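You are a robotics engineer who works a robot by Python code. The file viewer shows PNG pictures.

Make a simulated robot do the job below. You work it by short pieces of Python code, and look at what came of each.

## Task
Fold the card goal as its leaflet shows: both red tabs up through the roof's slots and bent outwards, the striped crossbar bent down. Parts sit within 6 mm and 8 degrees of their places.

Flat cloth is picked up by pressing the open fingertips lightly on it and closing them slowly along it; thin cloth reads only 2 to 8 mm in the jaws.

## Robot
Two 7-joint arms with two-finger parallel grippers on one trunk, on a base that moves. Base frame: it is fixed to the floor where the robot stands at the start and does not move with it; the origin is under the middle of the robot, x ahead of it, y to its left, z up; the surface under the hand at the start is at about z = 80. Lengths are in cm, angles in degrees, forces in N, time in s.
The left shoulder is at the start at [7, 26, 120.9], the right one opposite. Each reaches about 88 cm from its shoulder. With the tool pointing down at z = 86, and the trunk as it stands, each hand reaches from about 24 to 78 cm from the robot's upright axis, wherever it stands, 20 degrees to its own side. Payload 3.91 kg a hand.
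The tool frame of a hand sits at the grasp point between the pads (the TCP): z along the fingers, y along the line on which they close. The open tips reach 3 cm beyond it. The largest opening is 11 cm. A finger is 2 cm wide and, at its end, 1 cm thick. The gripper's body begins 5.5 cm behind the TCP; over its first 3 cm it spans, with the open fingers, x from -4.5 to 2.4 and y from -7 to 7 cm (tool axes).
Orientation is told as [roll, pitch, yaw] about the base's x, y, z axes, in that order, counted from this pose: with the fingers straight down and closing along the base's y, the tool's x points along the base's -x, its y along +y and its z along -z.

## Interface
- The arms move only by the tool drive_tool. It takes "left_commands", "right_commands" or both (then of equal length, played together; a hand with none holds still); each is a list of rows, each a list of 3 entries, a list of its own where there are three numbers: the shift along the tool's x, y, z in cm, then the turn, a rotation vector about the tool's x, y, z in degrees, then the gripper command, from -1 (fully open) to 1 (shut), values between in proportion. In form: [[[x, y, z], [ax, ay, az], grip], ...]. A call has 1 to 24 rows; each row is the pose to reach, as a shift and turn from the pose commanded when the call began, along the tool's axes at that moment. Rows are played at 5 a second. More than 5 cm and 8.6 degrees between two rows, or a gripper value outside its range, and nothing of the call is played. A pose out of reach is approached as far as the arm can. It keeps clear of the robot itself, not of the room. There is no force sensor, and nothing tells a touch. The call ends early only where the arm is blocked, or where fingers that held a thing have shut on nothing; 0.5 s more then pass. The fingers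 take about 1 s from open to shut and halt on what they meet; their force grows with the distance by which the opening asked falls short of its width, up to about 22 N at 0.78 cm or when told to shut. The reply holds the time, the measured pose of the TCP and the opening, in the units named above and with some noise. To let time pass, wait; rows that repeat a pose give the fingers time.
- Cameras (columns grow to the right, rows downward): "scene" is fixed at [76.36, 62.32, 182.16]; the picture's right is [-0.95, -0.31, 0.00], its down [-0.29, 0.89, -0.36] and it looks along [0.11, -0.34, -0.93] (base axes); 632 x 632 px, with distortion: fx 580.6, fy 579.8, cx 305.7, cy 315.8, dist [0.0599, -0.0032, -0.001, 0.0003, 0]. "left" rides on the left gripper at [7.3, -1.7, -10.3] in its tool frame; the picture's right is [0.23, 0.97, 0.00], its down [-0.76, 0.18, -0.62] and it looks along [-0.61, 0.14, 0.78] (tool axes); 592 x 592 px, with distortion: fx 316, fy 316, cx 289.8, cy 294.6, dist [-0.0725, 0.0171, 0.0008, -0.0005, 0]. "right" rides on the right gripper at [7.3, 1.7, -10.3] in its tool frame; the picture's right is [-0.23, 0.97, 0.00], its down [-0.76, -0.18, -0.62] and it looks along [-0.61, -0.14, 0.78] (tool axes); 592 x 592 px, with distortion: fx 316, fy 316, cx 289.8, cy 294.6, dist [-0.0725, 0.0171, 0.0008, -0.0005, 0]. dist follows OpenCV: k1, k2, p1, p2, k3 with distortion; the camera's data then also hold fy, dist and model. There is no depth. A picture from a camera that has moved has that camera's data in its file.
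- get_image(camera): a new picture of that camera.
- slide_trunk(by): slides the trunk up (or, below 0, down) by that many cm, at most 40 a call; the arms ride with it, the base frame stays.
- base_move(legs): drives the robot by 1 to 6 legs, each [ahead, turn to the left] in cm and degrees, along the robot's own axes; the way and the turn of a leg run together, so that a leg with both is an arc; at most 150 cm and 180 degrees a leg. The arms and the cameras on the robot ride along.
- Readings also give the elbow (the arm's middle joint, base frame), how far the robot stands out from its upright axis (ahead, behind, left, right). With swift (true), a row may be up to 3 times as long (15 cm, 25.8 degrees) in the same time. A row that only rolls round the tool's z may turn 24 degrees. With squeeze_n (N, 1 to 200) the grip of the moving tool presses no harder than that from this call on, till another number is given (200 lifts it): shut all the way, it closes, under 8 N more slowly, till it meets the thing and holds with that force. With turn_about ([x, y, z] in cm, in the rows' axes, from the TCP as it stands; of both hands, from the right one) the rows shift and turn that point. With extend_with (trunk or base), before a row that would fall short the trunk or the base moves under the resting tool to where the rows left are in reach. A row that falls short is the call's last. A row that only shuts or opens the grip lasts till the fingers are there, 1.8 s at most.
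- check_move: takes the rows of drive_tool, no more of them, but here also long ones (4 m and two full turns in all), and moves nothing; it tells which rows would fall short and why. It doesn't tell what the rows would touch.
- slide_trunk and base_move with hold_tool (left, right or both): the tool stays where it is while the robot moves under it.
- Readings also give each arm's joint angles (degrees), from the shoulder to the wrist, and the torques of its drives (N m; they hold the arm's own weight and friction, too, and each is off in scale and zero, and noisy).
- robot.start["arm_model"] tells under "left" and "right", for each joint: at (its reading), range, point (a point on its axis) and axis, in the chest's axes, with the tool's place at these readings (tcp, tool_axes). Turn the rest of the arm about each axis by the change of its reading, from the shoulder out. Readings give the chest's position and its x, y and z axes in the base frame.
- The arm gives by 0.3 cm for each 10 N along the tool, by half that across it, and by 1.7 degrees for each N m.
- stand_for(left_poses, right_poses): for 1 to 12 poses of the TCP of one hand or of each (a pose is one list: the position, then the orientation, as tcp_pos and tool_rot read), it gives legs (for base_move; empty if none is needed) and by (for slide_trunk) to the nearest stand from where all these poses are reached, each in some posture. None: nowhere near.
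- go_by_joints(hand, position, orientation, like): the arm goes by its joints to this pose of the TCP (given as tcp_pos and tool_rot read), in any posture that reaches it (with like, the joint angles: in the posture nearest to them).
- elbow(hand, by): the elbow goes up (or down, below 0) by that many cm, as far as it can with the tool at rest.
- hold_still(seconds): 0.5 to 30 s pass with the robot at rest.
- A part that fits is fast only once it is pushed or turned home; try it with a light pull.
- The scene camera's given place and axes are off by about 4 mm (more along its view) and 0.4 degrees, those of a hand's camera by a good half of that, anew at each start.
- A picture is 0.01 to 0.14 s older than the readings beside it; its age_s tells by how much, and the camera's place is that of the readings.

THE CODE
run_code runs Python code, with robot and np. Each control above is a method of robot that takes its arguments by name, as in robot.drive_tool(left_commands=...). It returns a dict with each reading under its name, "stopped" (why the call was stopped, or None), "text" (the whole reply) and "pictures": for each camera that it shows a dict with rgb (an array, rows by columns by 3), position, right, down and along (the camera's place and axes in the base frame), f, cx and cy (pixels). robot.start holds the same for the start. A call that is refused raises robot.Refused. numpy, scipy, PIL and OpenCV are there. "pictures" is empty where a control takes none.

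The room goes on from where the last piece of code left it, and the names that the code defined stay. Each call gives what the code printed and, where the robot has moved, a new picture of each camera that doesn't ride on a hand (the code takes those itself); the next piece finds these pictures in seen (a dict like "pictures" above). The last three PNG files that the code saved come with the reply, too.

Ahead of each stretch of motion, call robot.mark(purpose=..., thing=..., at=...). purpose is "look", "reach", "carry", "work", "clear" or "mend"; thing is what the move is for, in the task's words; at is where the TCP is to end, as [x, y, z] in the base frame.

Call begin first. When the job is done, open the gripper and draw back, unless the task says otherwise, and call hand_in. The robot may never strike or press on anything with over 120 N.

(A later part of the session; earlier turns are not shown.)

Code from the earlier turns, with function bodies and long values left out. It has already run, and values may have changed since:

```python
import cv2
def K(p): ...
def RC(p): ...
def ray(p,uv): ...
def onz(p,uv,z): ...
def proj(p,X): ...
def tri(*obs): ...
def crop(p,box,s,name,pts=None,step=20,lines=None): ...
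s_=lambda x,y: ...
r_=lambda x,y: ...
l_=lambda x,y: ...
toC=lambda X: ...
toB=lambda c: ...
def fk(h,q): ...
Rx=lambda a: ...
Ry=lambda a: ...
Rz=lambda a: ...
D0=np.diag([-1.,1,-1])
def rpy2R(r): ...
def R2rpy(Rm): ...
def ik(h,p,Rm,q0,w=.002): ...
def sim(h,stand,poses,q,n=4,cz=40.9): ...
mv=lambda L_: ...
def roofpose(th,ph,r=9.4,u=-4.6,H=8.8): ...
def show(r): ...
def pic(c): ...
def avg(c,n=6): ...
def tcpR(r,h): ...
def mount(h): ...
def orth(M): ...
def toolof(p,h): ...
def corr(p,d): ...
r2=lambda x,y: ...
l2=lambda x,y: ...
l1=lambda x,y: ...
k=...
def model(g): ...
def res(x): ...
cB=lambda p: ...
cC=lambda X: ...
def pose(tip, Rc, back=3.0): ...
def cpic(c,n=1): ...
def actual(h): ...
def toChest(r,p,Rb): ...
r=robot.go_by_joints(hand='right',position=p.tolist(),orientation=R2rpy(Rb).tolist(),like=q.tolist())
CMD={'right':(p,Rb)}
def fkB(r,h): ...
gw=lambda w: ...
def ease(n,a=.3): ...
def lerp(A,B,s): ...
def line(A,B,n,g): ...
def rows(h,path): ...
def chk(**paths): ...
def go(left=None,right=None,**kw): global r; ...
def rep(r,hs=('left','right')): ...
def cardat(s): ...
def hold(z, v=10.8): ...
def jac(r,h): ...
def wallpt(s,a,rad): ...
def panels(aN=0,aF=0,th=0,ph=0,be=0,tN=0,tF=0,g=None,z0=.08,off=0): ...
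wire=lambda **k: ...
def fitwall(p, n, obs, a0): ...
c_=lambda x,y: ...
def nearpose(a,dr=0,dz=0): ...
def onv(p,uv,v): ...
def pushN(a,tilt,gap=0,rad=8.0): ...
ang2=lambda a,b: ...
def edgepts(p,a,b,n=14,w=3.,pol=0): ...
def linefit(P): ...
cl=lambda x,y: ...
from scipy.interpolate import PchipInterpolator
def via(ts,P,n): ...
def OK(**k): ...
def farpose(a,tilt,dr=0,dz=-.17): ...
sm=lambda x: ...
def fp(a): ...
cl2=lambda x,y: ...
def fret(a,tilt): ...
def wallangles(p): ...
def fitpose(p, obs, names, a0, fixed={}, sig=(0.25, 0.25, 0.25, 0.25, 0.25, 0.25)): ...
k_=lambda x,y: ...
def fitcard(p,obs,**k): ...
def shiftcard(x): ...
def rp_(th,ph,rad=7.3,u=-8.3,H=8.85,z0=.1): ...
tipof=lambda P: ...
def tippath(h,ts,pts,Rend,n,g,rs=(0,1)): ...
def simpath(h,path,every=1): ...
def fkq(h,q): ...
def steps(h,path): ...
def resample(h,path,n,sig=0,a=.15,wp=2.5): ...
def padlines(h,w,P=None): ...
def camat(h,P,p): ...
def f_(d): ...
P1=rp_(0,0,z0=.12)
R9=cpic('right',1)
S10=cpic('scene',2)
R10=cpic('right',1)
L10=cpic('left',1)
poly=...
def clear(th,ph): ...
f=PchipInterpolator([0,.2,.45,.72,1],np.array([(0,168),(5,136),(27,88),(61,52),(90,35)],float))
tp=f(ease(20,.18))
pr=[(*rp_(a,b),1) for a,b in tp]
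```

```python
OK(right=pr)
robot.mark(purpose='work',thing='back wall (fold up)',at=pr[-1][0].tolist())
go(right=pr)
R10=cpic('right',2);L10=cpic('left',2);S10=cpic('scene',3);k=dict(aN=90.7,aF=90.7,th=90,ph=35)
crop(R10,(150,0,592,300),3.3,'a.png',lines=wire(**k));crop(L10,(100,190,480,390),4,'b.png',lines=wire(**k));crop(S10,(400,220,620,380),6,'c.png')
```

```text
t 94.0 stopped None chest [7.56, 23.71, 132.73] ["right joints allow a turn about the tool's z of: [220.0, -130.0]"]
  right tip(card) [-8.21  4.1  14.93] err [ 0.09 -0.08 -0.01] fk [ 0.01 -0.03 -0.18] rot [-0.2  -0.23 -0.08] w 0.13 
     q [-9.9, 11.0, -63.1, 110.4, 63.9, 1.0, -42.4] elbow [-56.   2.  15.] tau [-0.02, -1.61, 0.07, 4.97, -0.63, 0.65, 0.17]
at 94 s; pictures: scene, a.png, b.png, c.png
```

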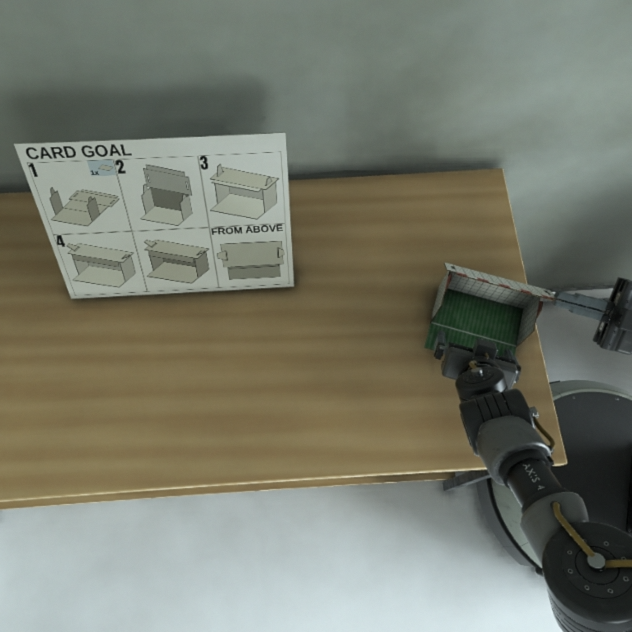

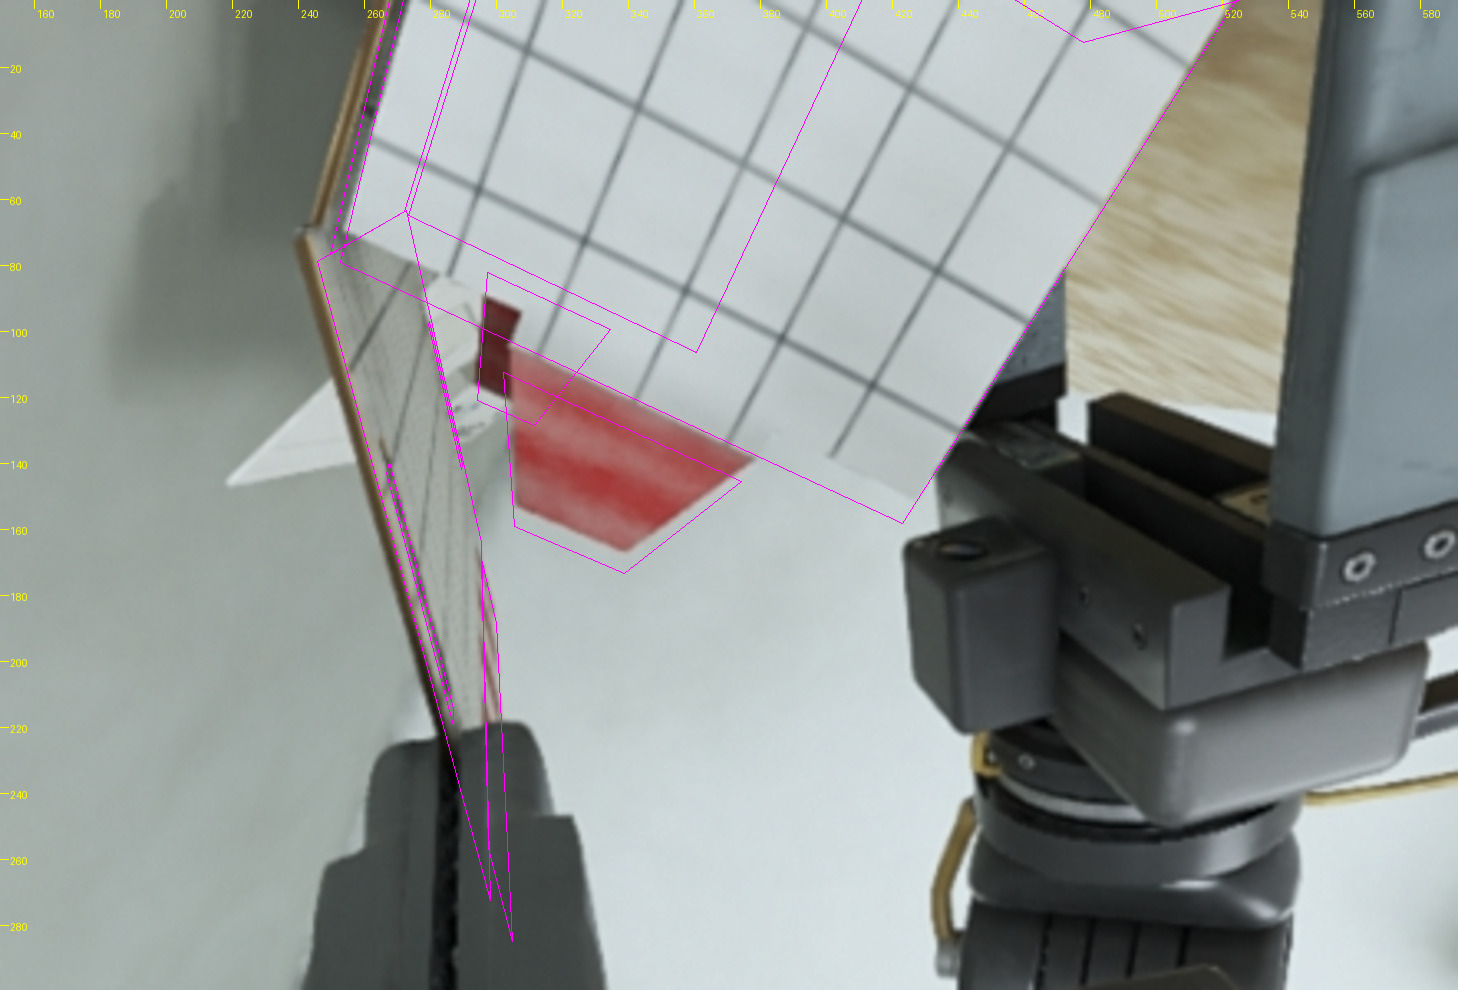

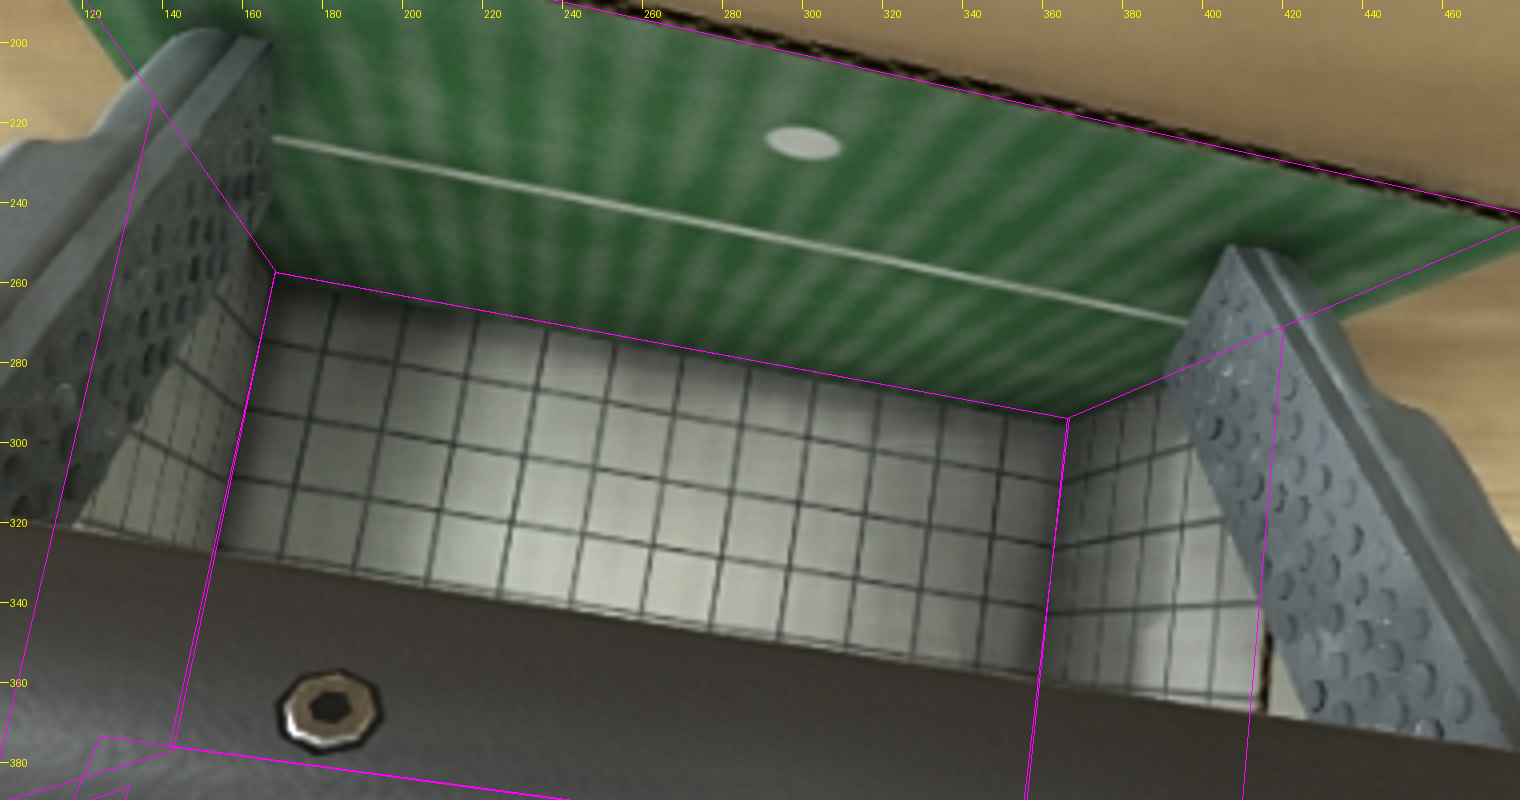

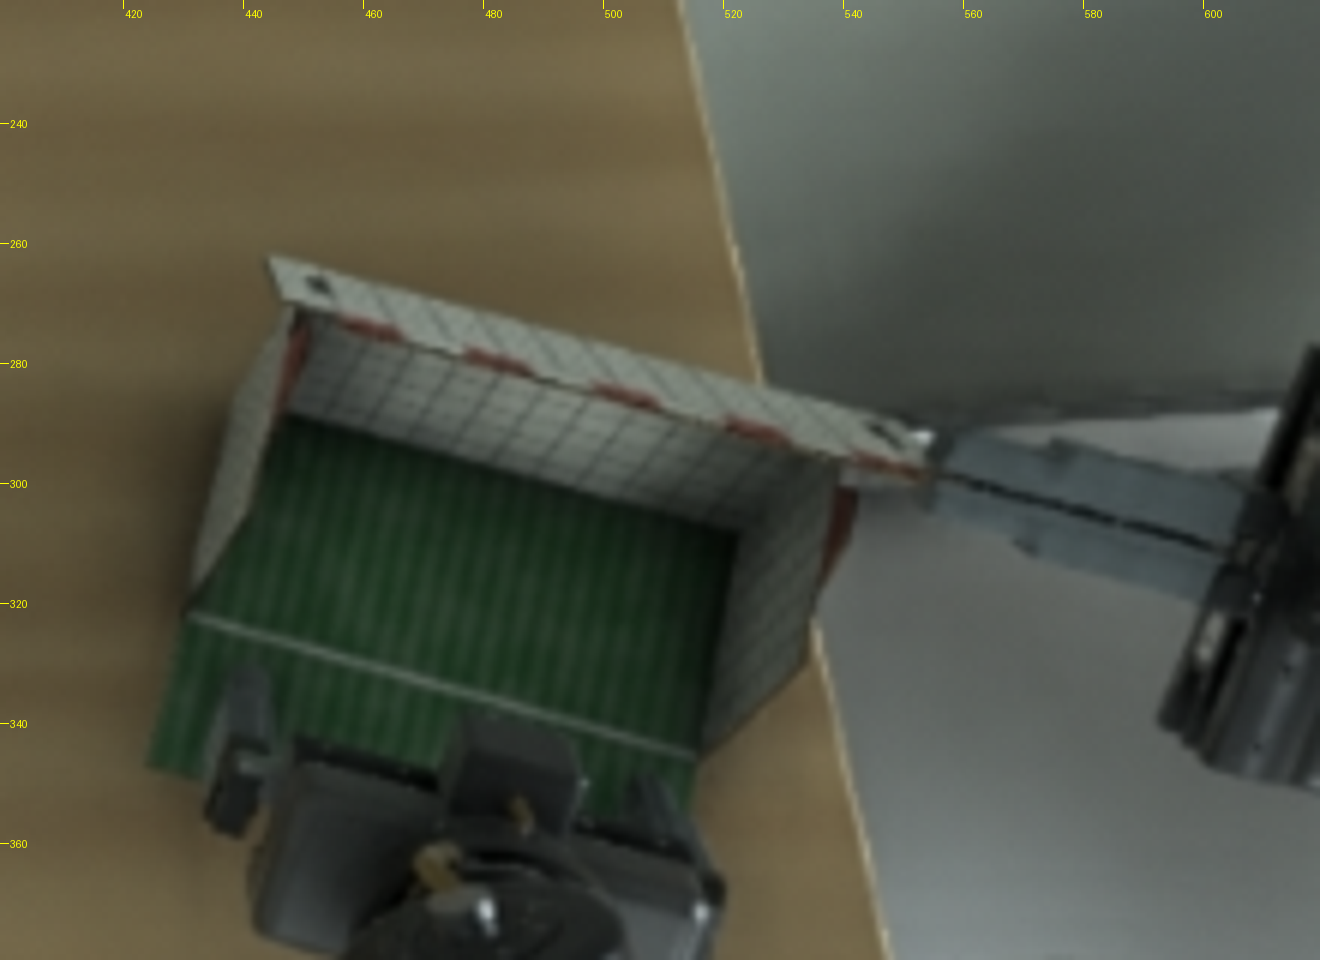

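```python
pr=[(*rp_(90+2.0*sm(3*s_i),35+21*s_i-2.0*sm(3*s_i)),1) for s_i in ease(7,.25)];OK(right=pr)
robot.mark(purpose='work',thing='roof (down over the red tabs)',at=rp_(92,88)[0].tolist())
go(right=pr)
R11=cpic('right',2);S11=cpic('scene',3);k=dict(aN=90.7,aF=90.7,th=90,ph=56)
def bright(p,g=.65):
    q=dict(p);q['rgb']=((p['rgb']/255.)**g*255).astype(np.uint8);return q
crop(bright(R11),(210,30,450,270),5.5,'a.png');crop(bright(S11,.8),(410,245,580,365),8,'c.png')
```

```text
t 95.9 stopped None chest [7.58, 23.67, 132.73] ["right joints allow a turn about the tool's z of: [240.0, -110.0]"]
  right tip(card) [-8.42  6.15 12.89] err [-0.12 -0.21 -0.15] fk [ 0.02 -0.13 -0.16] rot [ 0.   -0.25 -0.12] w 0.13 
     q [-8.7, 8.3, -64.8, 104.0, 65.3, 3.0, -60.6] elbow [-54.   4.  15.] tau [1.1, -3.43, -1.1, 5.37, -1.72, 0.86, 0.24]
at 96 s; pictures: scene, a.png, c.png
```

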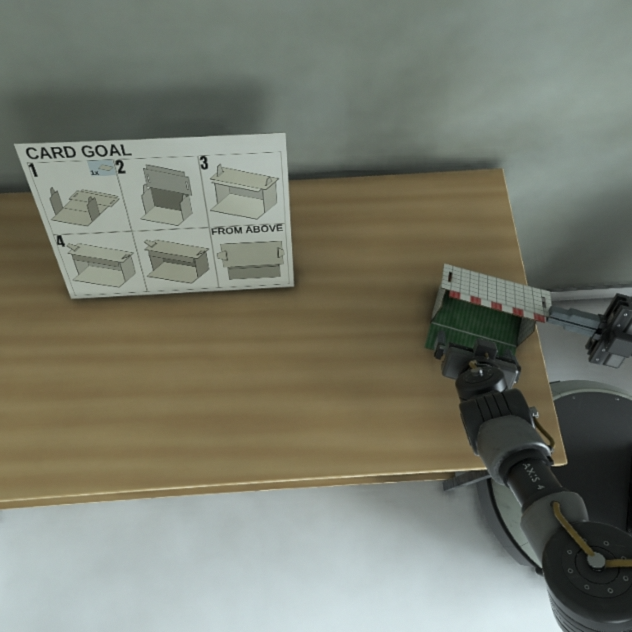

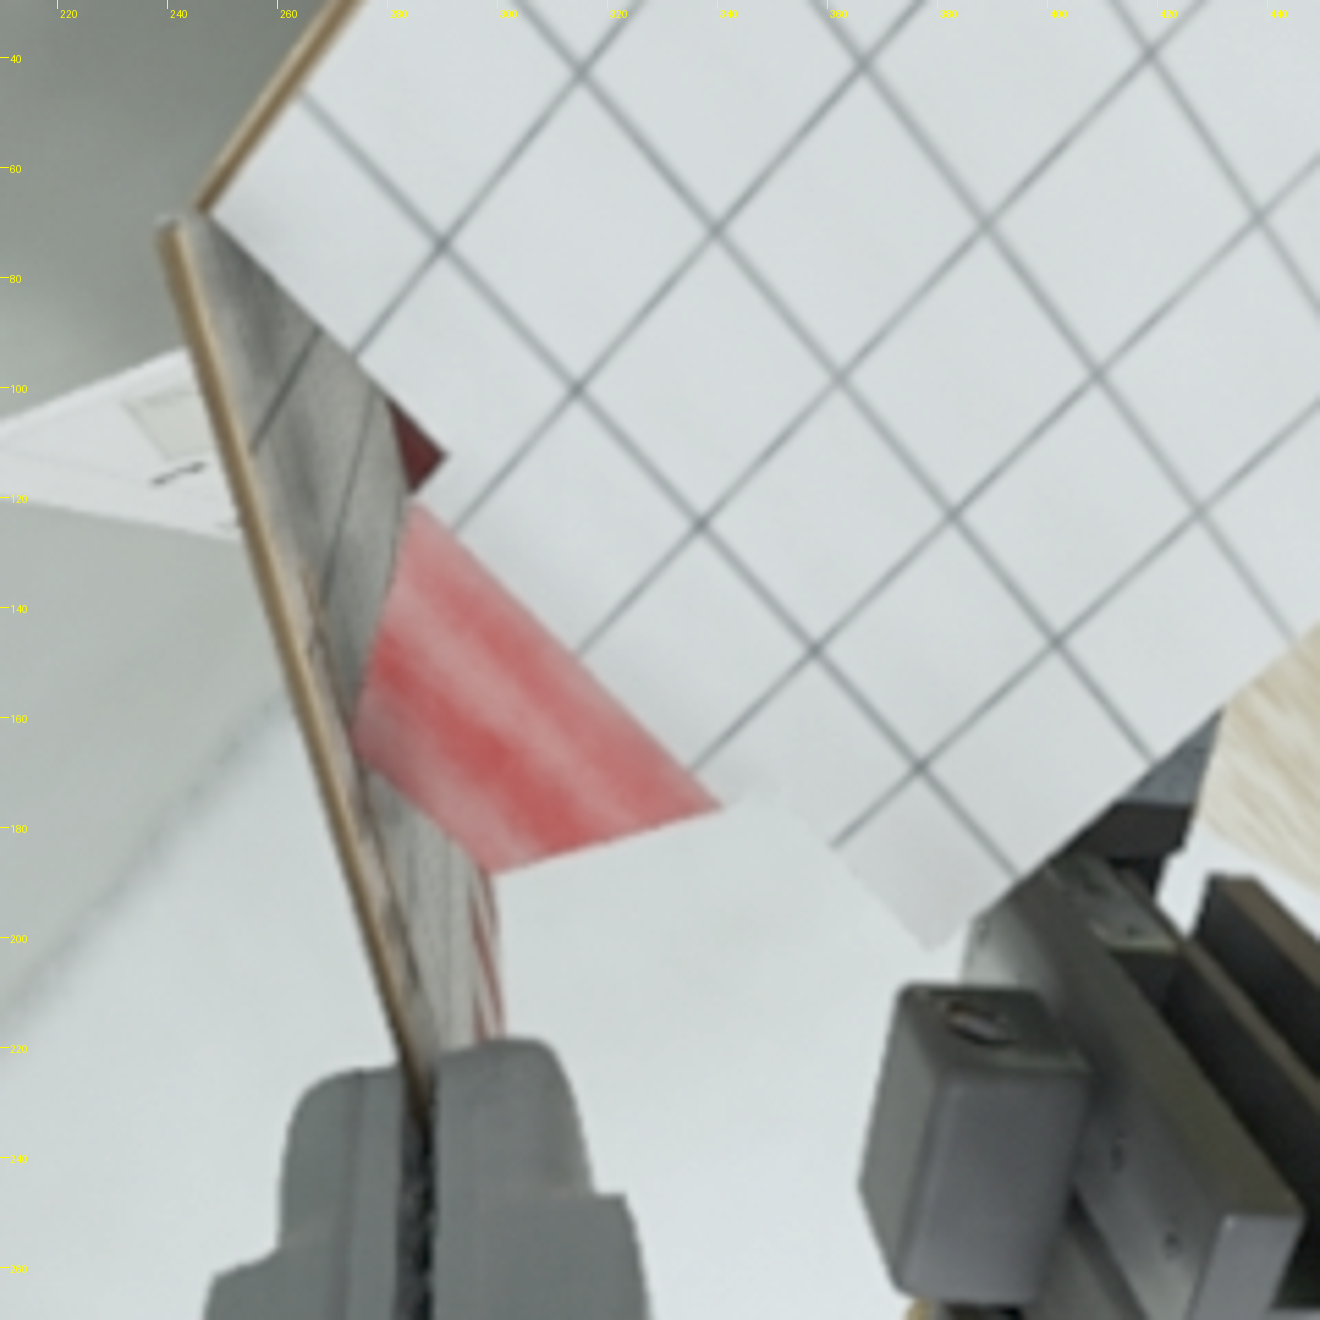

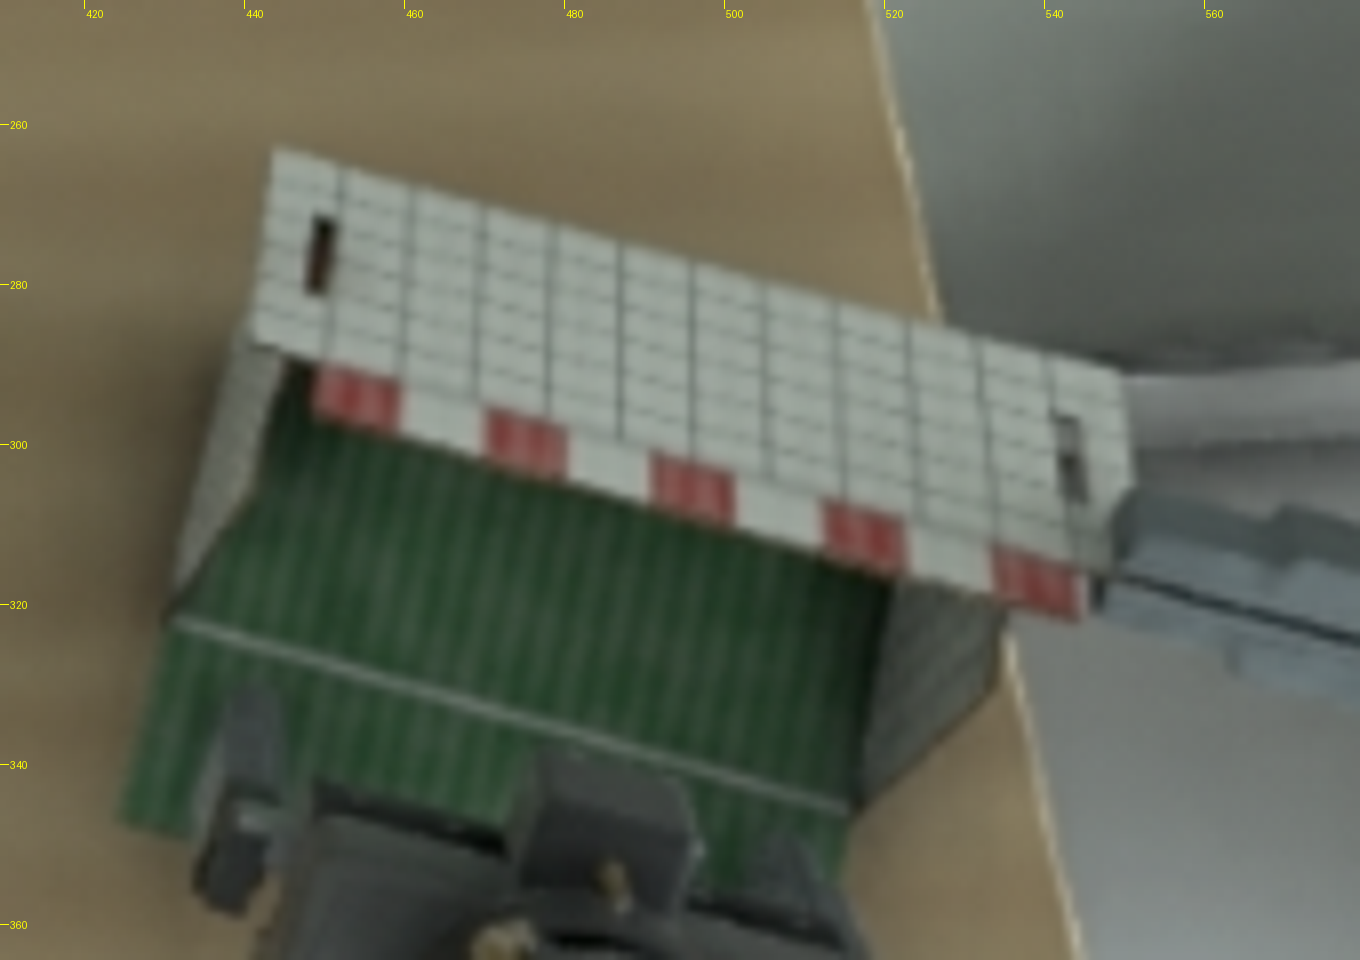

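```python
pr=[(*rp_(92-.7*s_i,54+16*s_i),1) for s_i in ease(5,.25)];OK(right=pr)
go(right=pr)
R11=cpic('right',2);S11=cpic('scene',3)
crop(bright(R11),(210,30,450,270),5.5,'a.png');crop(bright(S11,.8),(410,245,580,365),8,'c.png')
```

```text
t 97.2 stopped None chest [7.55, 23.61, 132.85] ["right joints allow a turn about the tool's z of: [250.0, -100.0]"]
  right tip(card) [-8.16  7.07 11.18] err [ 0.14 -0.06 -0.12] fk [ 0.01 -0.14  0.  ] rot [-0.3  -0.19  0.19] w 0.13 
     q [-7.1, 7.5, -67.0, 98.9, 67.6, 3.8, -72.1] elbow [-53.   4.  15.] tau [2.25, -2.94, -0.43, 5.22, -0.96, 0.84, 0.0]
at 97 s; pictures: scene, a.png, c.png
```

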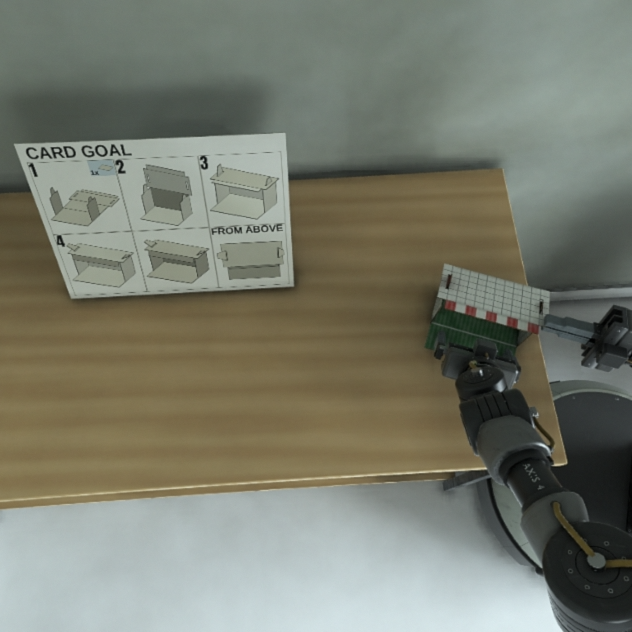

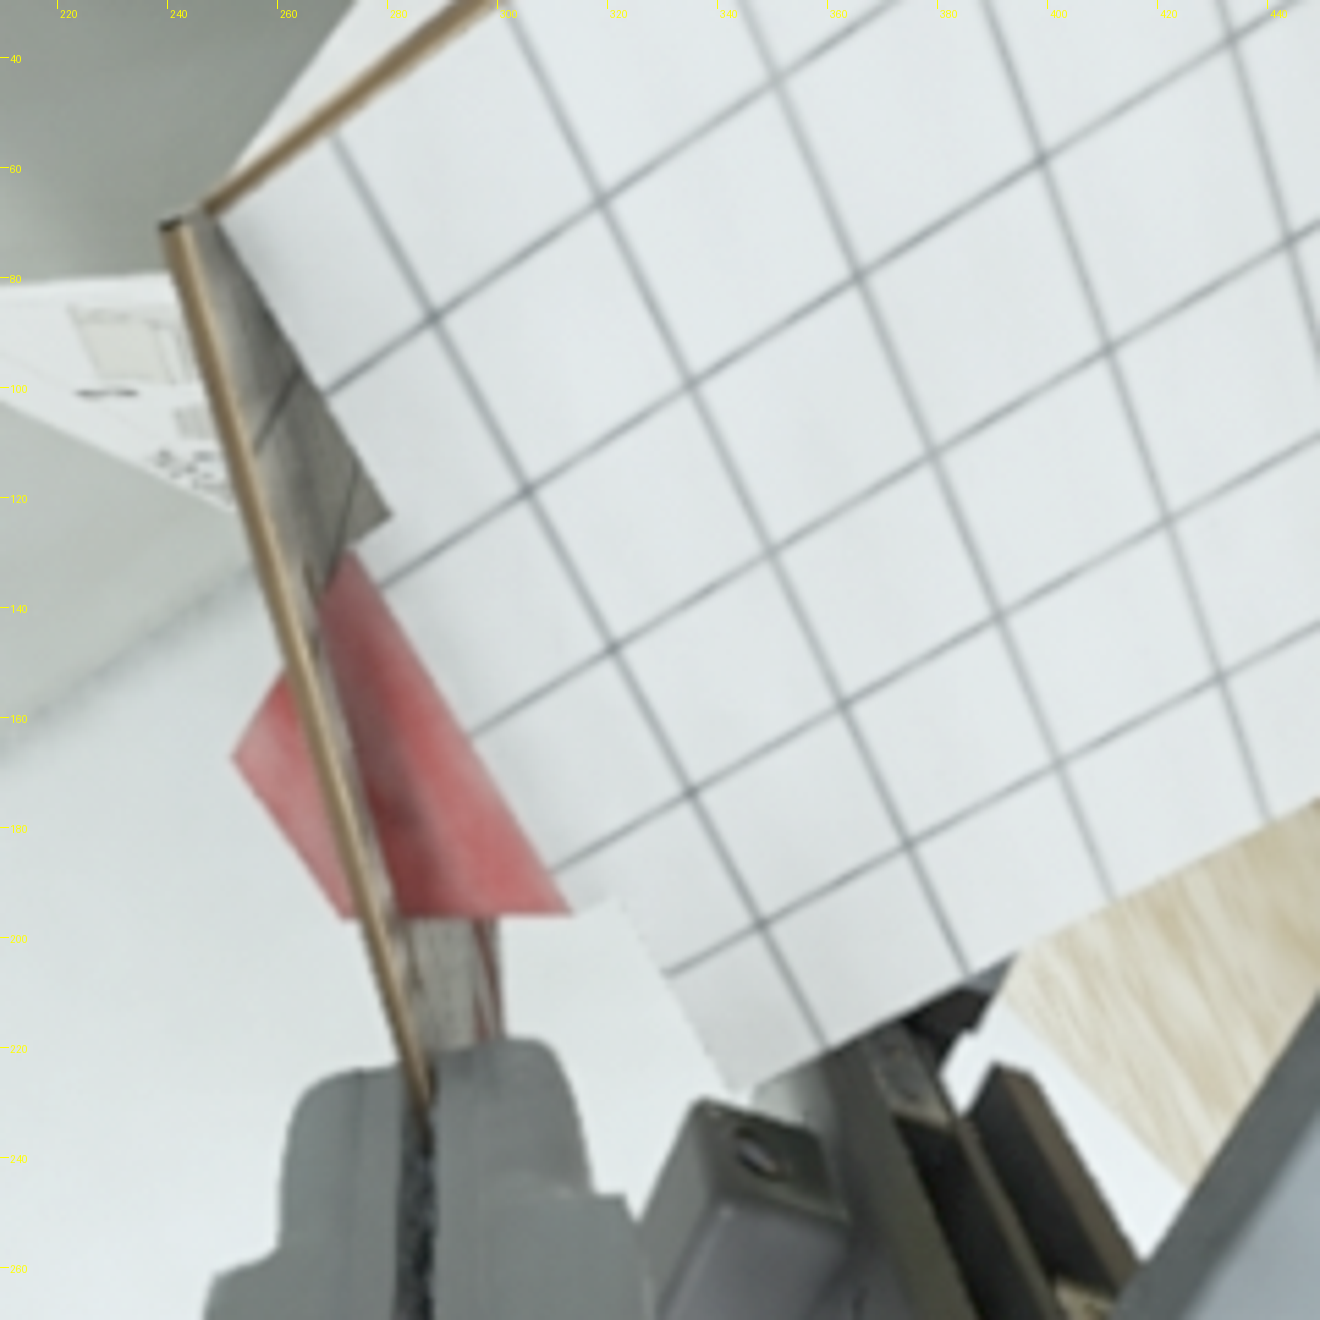

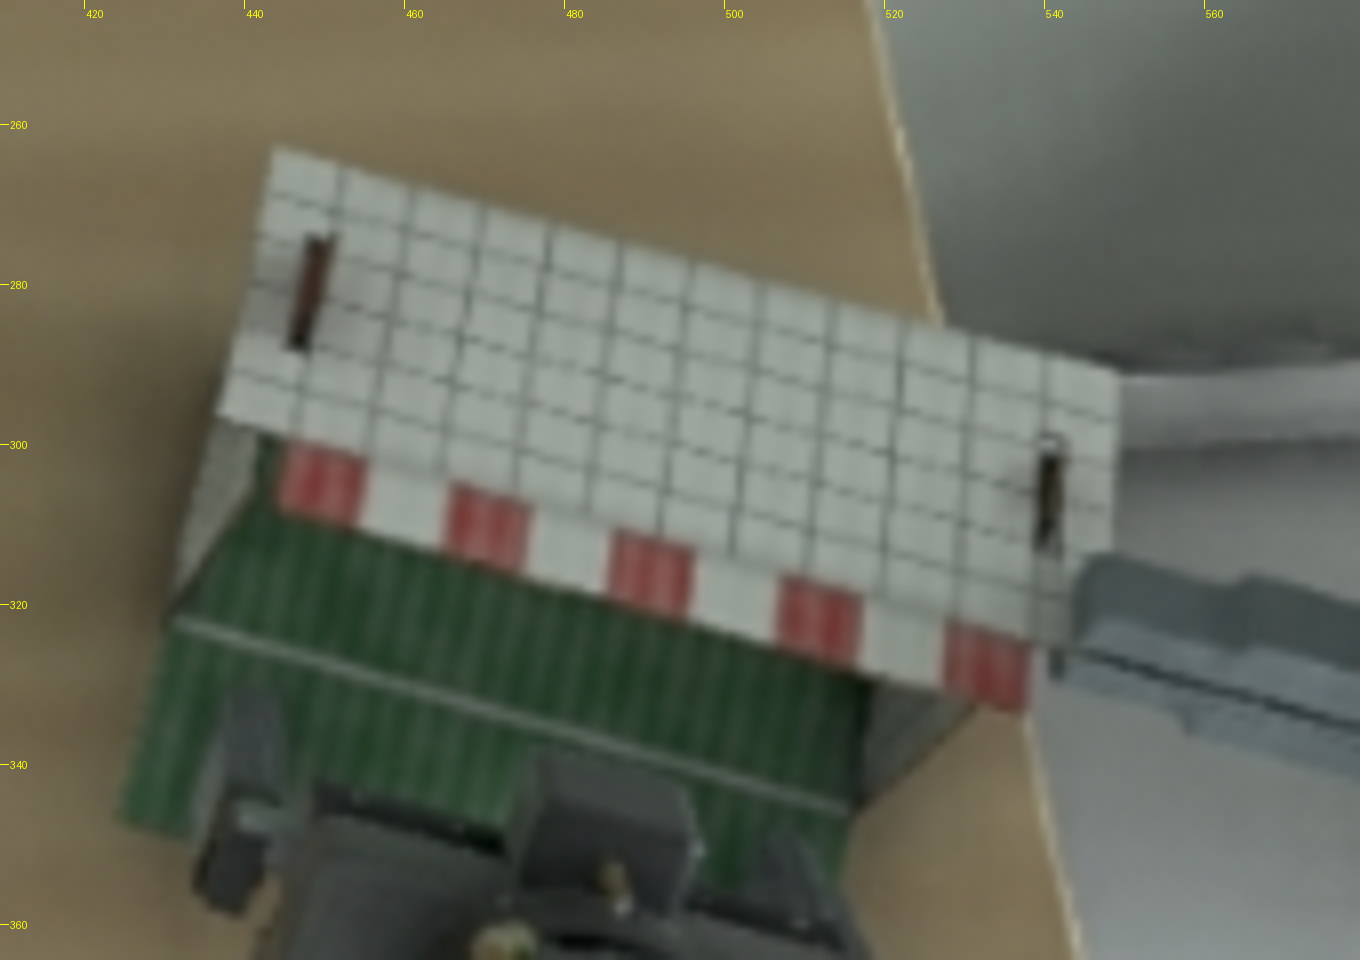

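```python
pr=[(*rp_(91.3-.6*s_i,70+18.8*s_i),1) for s_i in ease(5,.25)];OK(right=pr)
go(right=pr)
R11=cpic('right',2);S11=cpic('scene',3);L11=cpic('left',2)
crop(bright(R11),(170,30,410,270),5.5,'a.png');crop(bright(S11,.8),(410,245,580,365),8,'c.png',lines=wire(aN=90.7,aF=90.7,th=90,ph=90,off=-.1,z0=.1)[6:])
```

```text
t 98.6 stopped None chest [7.54, 23.59, 132.86] ["right joints allow a turn about the tool's z of: [240.0, -90.0]"]
  right tip(card) [-8.25  7.29  9.2 ] err [ 0.05 -0.11  0.15] fk [-0.02 -0.09  0.03] rot [-0.1  -0.8  -0.16] w 0.13 
     q [-6.1, 6.5, -68.0, 92.2, 69.1, 5.9, -85.0] elbow [-52.   4.  15.] tau [0.31, -3.24, -0.57, 3.87, -0.85, 0.03, 0.02]
at 99 s; pictures: scene, a.png, c.png
```

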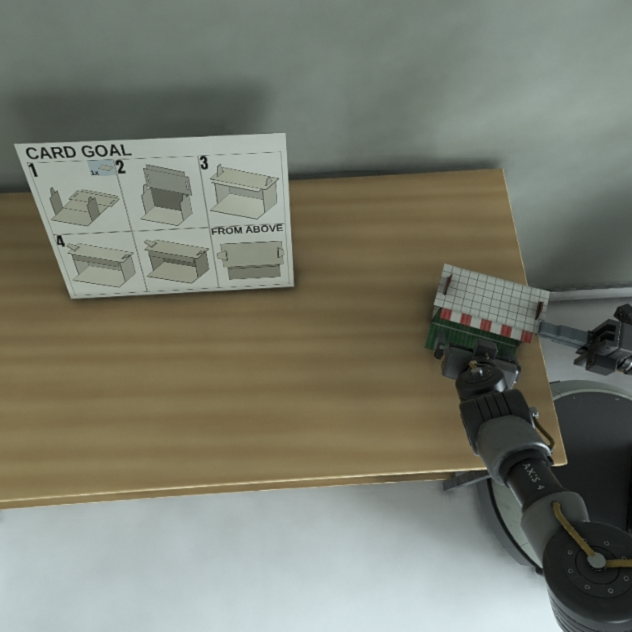

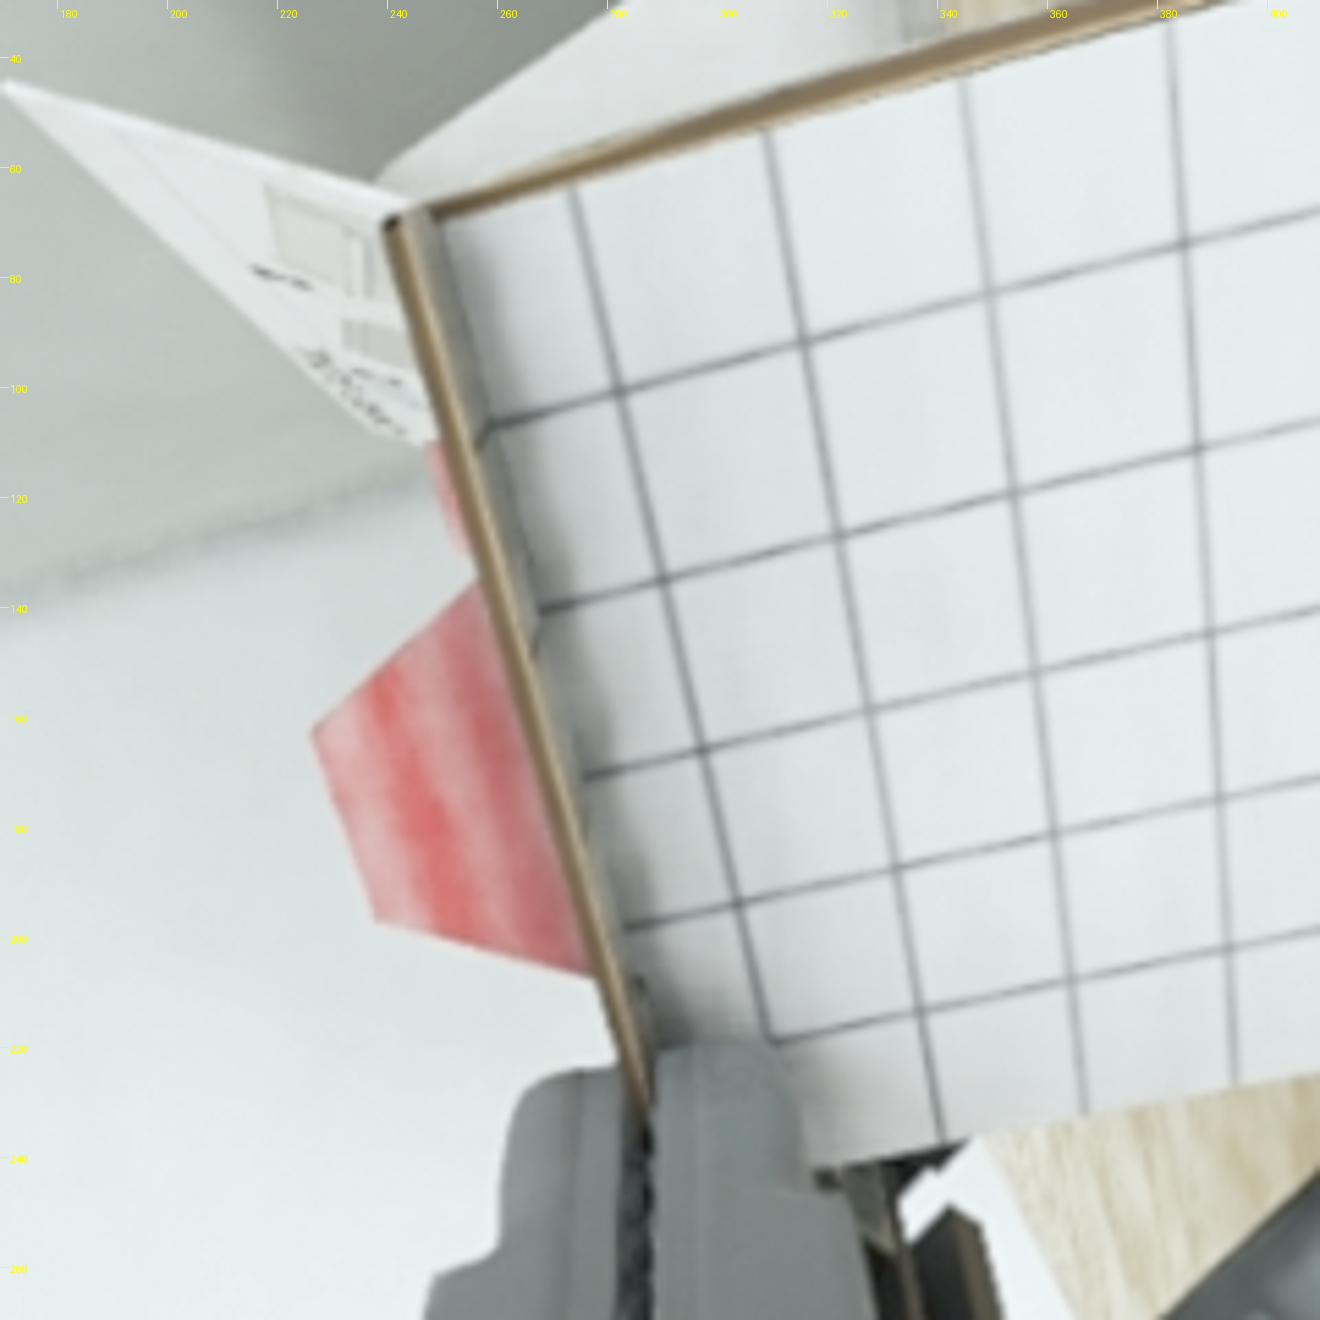

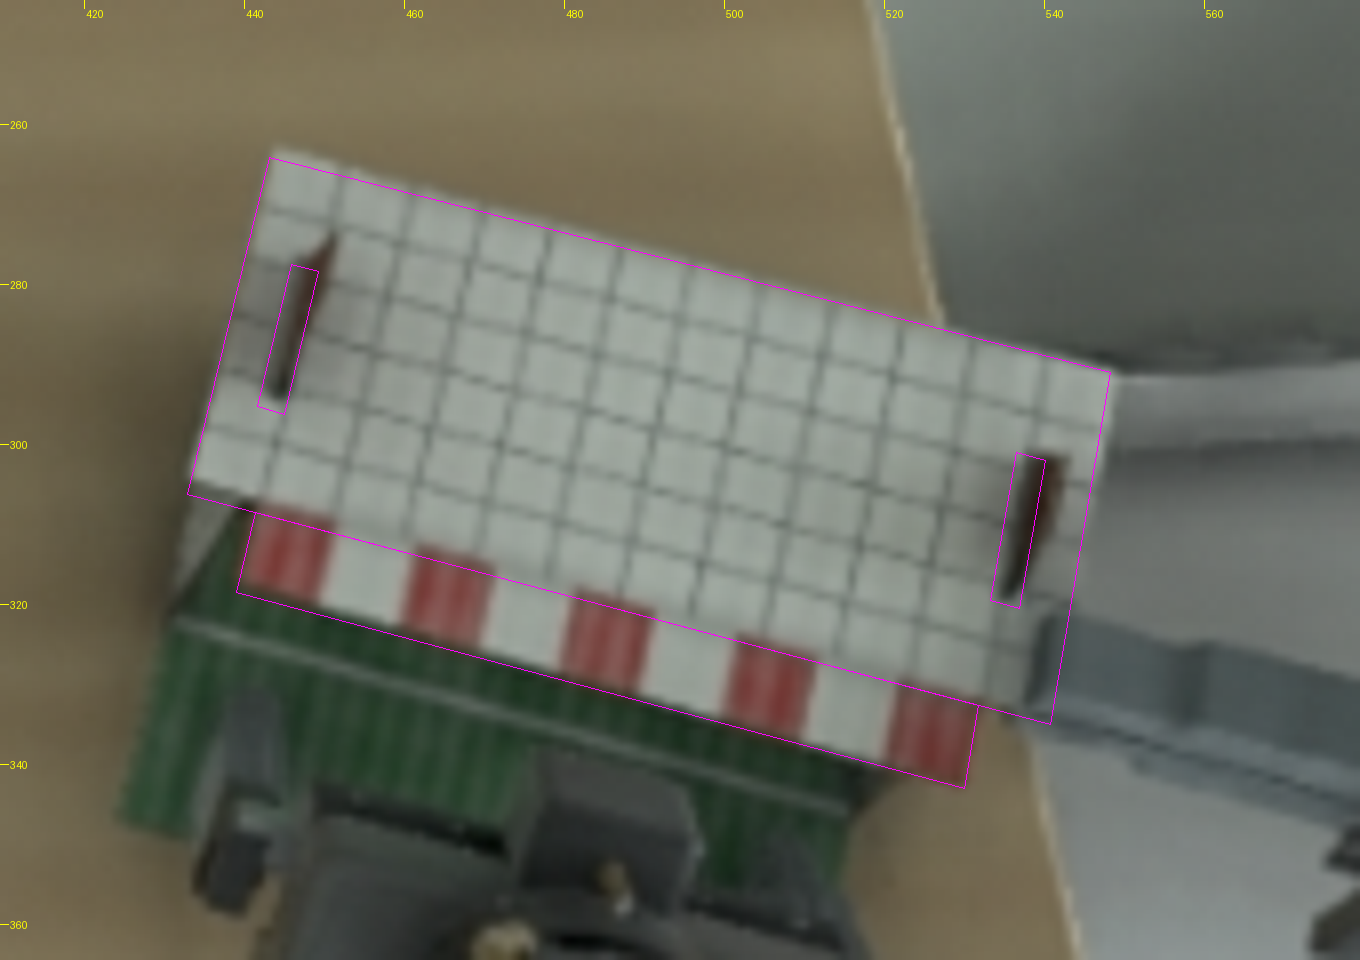

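```python
LT=Rx(-25)@Rz(-179.99)@D0
def tabtip(s,du,dz): return (s*(8.05+du-1.0),3.4,9.4+dz+.3)
pl_=tippath('left',[.2,.6,.85,1],[(0.2,13.3,4.8),(2.5,13.3,13),(5,6.5,13),tabtip(1,-.8,1.6)],LT,17,lambda s_i:-1 if s_i<.08 else 1,rs=(.1,.98))
print(steps('left',pl_).max(0));simpath('left',pl_,4)
print(chk(left=pl_+[(*pose(tabtip(1,2.9,-.15),LT),1),(*pose(tabtip(1,2.5,3),LT),1),(*pose(tabtip(-1,-.8,1),LT),1),(*pose(tabtip(-1,2.9,-.15),LT),1)]))
OK(left=pl_+[(*pose(tabtip(1,2.9,-.15),LT),1)])
robot.mark(purpose='reach',thing='long red tab',at=pl_[-1][0].tolist())
go(left=pl_)
L12=cpic('left',2);S12=cpic('scene',3);k=dict(aN=90.7,aF=90.7,th=90,ph=89,z0=.1)
crop(L12,(0,0,592,400),2.5,'a.png',lines=wire(**k,off=-.1));crop(bright(S12,.8),(390,245,600,385),6,'c.png',lines=wire(**k,off=-.1)[6:])
```

```text
[2.67 7.62]
0 [-0.  10.4  0.1] [  65.   14. -112.   74.  -23.    6.   57.] e0.0 [ 2. 48. 36.]
4 [ 0.3 13.3  5.8] [  75.   18. -115.   84.  -26.    7.   49.] e0.0 [ 5. 50. 42.]
8 [ 2.  13.3 12.6] [  87.   15. -120.   88.  -29.   11.   30.] e0.0 [ 6. 47. 50.]
12 [ 4.8  7.  13. ] [  91.    0. -126.   76.  -27.   16.    9.] e0.0 [ 3. 38. 52.]
16 [ 6.3  3.4 11.3] [  90.   -8. -132.   66.  -25.   19.   -3.] e0.0 [ 1. 33. 51.]
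every row is in reach
t 102.4 stopped None chest [7.78, 23.67, 132.74] ["left joints allow a turn about the tool's z of: [180.0, -250.0]"]
  left tip(card) [ 6.08  3.49 11.26] err [-0.16  0.08 -0.04] fk [-0.12  0.05 -0.03] rot [ 0.1   0.2  -0.06] w 0.01 
     q [88.5, -6.7, -125.6, 66.1, -31.1, 16.8, -7.0] elbow [ 1. 34. 50.] tau [19.22, 0.43, 5.47, -1.91, 0.98, 0.11, 0.21]
at 102 s; pictures: scene, a.png, c.png
```

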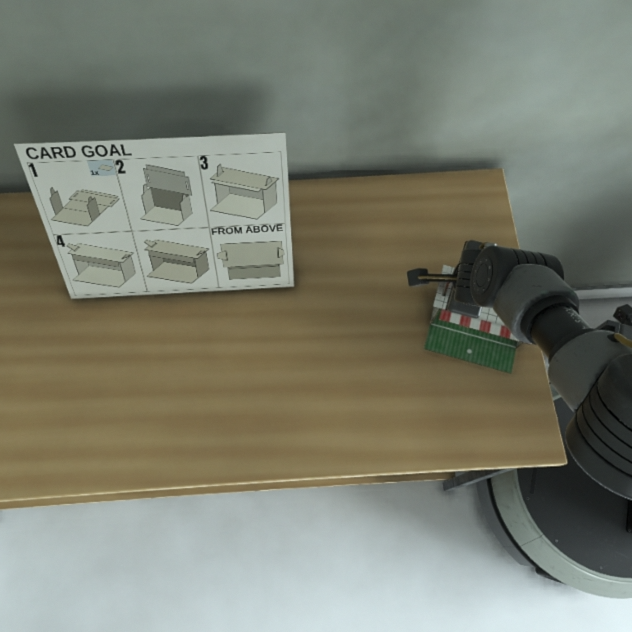

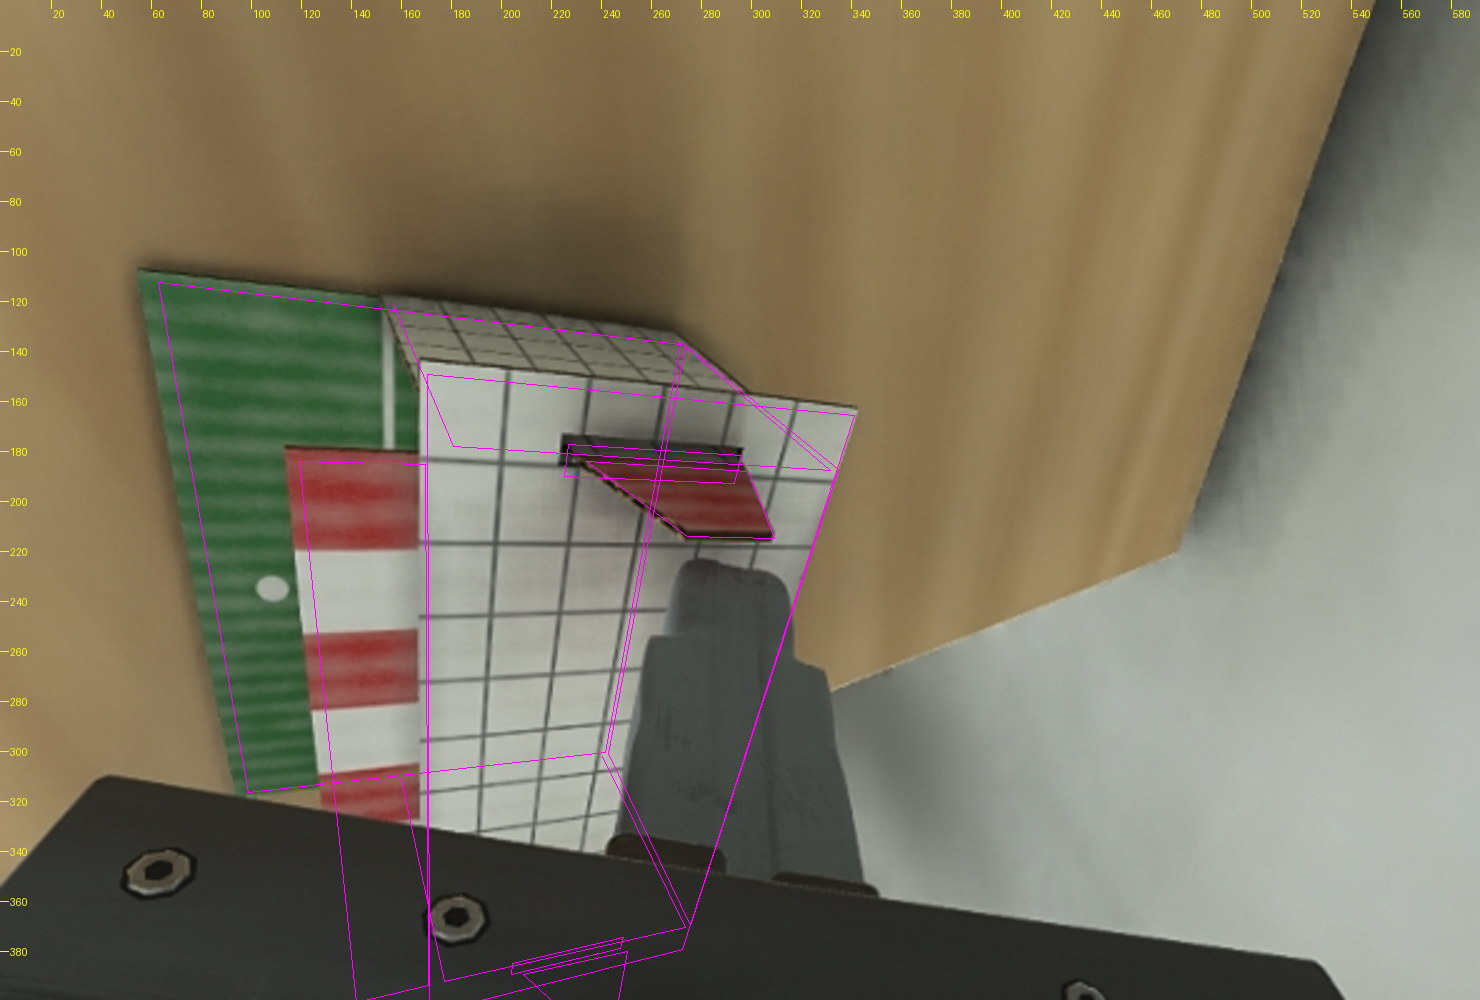

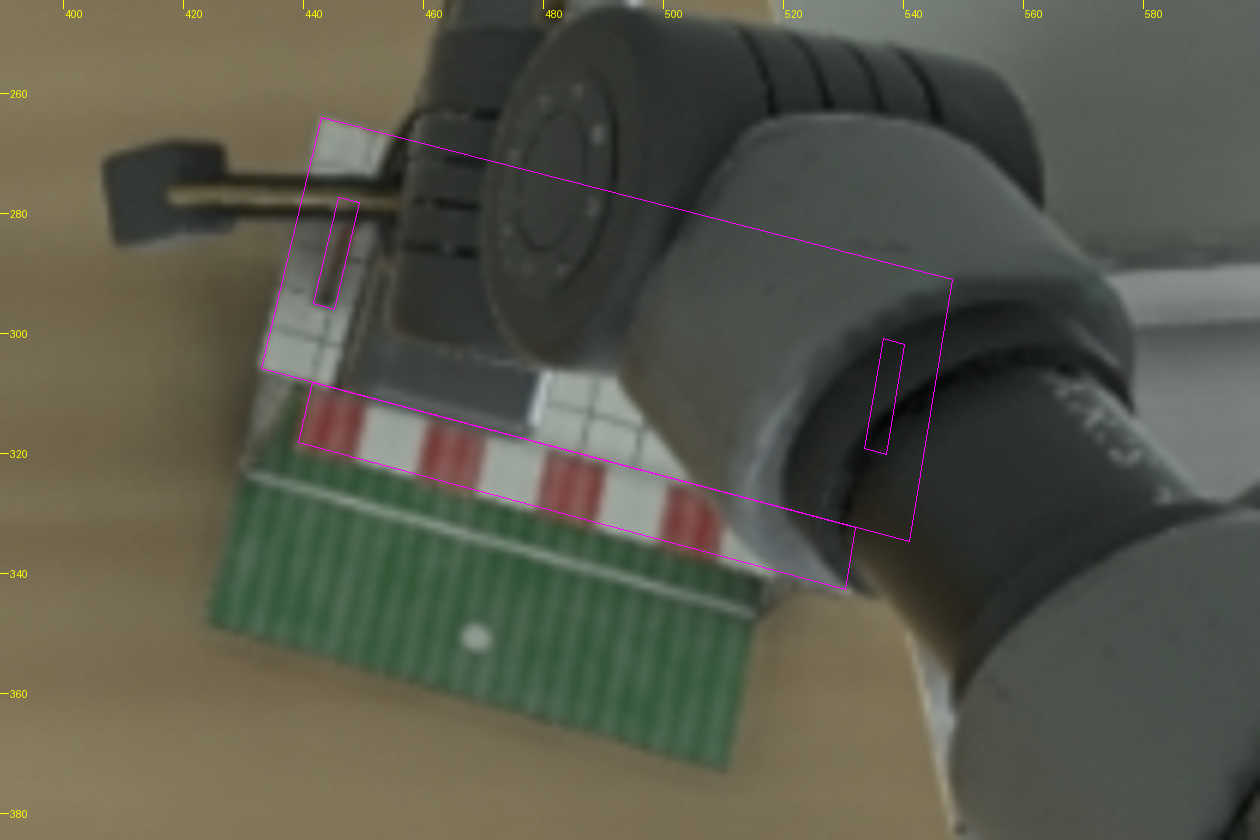

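```python
shiftcard([.05,.15,0]);tau0=np.array(r['left_joint torques'])
pl_=tippath('left',[.28,.55,.8,.92,1],[tabtip(1,*p) for p in[(.6,1.45),(1.6,.85),(2.6,.3),(2.9,.08),(2.9,-.2)]],LT,9,1)
OK(left=pl_)
robot.mark(purpose='work',thing='long red tab (bend outwards)',at=pl_[-1][0].tolist())
go(left=pl_);print(np.linalg.lstsq(jac(r,'left'),np.array(r['left_joint torques'])-tau0,rcond=None)[0]);rep(r,['right'])
L12=cpic('left',2)
crop(bright(L12,.8),(130,150,400,350),5,'a.png',lines=wire(**k,off=.1,tF=95)[4:5])
```

```text
t 104.5 stopped None chest [7.73, 23.69, 132.78] ["left joints allow a turn about the tool's z of: [170.0, -270.0]"]
  left tip(card) [9.84 3.47 9.7 ] err [-0.1   0.06  0.2 ] fk [-0.02 -0.    0.18] rot [0.1  0.2  0.04] w 0.01 
     q [83.7, -10.6, -125.7, 49.2, -33.5, 25.3, -14.7] elbow [-1. 32. 47.] tau [18.28, -0.45, 3.63, -2.48, 0.98, -0.32, 0.19]
[ 2.65 -2.03 -4.87]
t 104.5 stopped None chest [7.73, 23.69, 132.78] ["left joints allow a turn about the tool's z of: [170.0, -270.0]"]
  right tip(card) [-8.24  7.18  8.93] err [ 0.11 -0.08 -0.11] fk [ 0.17  0.18 -0.07] rot [-0.3  -0.6   0.05] w 0.13 
     q [-6.0, 6.4, -68.1, 92.2, 69.0, 5.7, -85.3] elbow [-52.   5.  15.] tau [-0.08, -2.31, -0.15, 3.83, -0.33, -0.04, 0.14]
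at 104 s; pictures: scene, a.png
```

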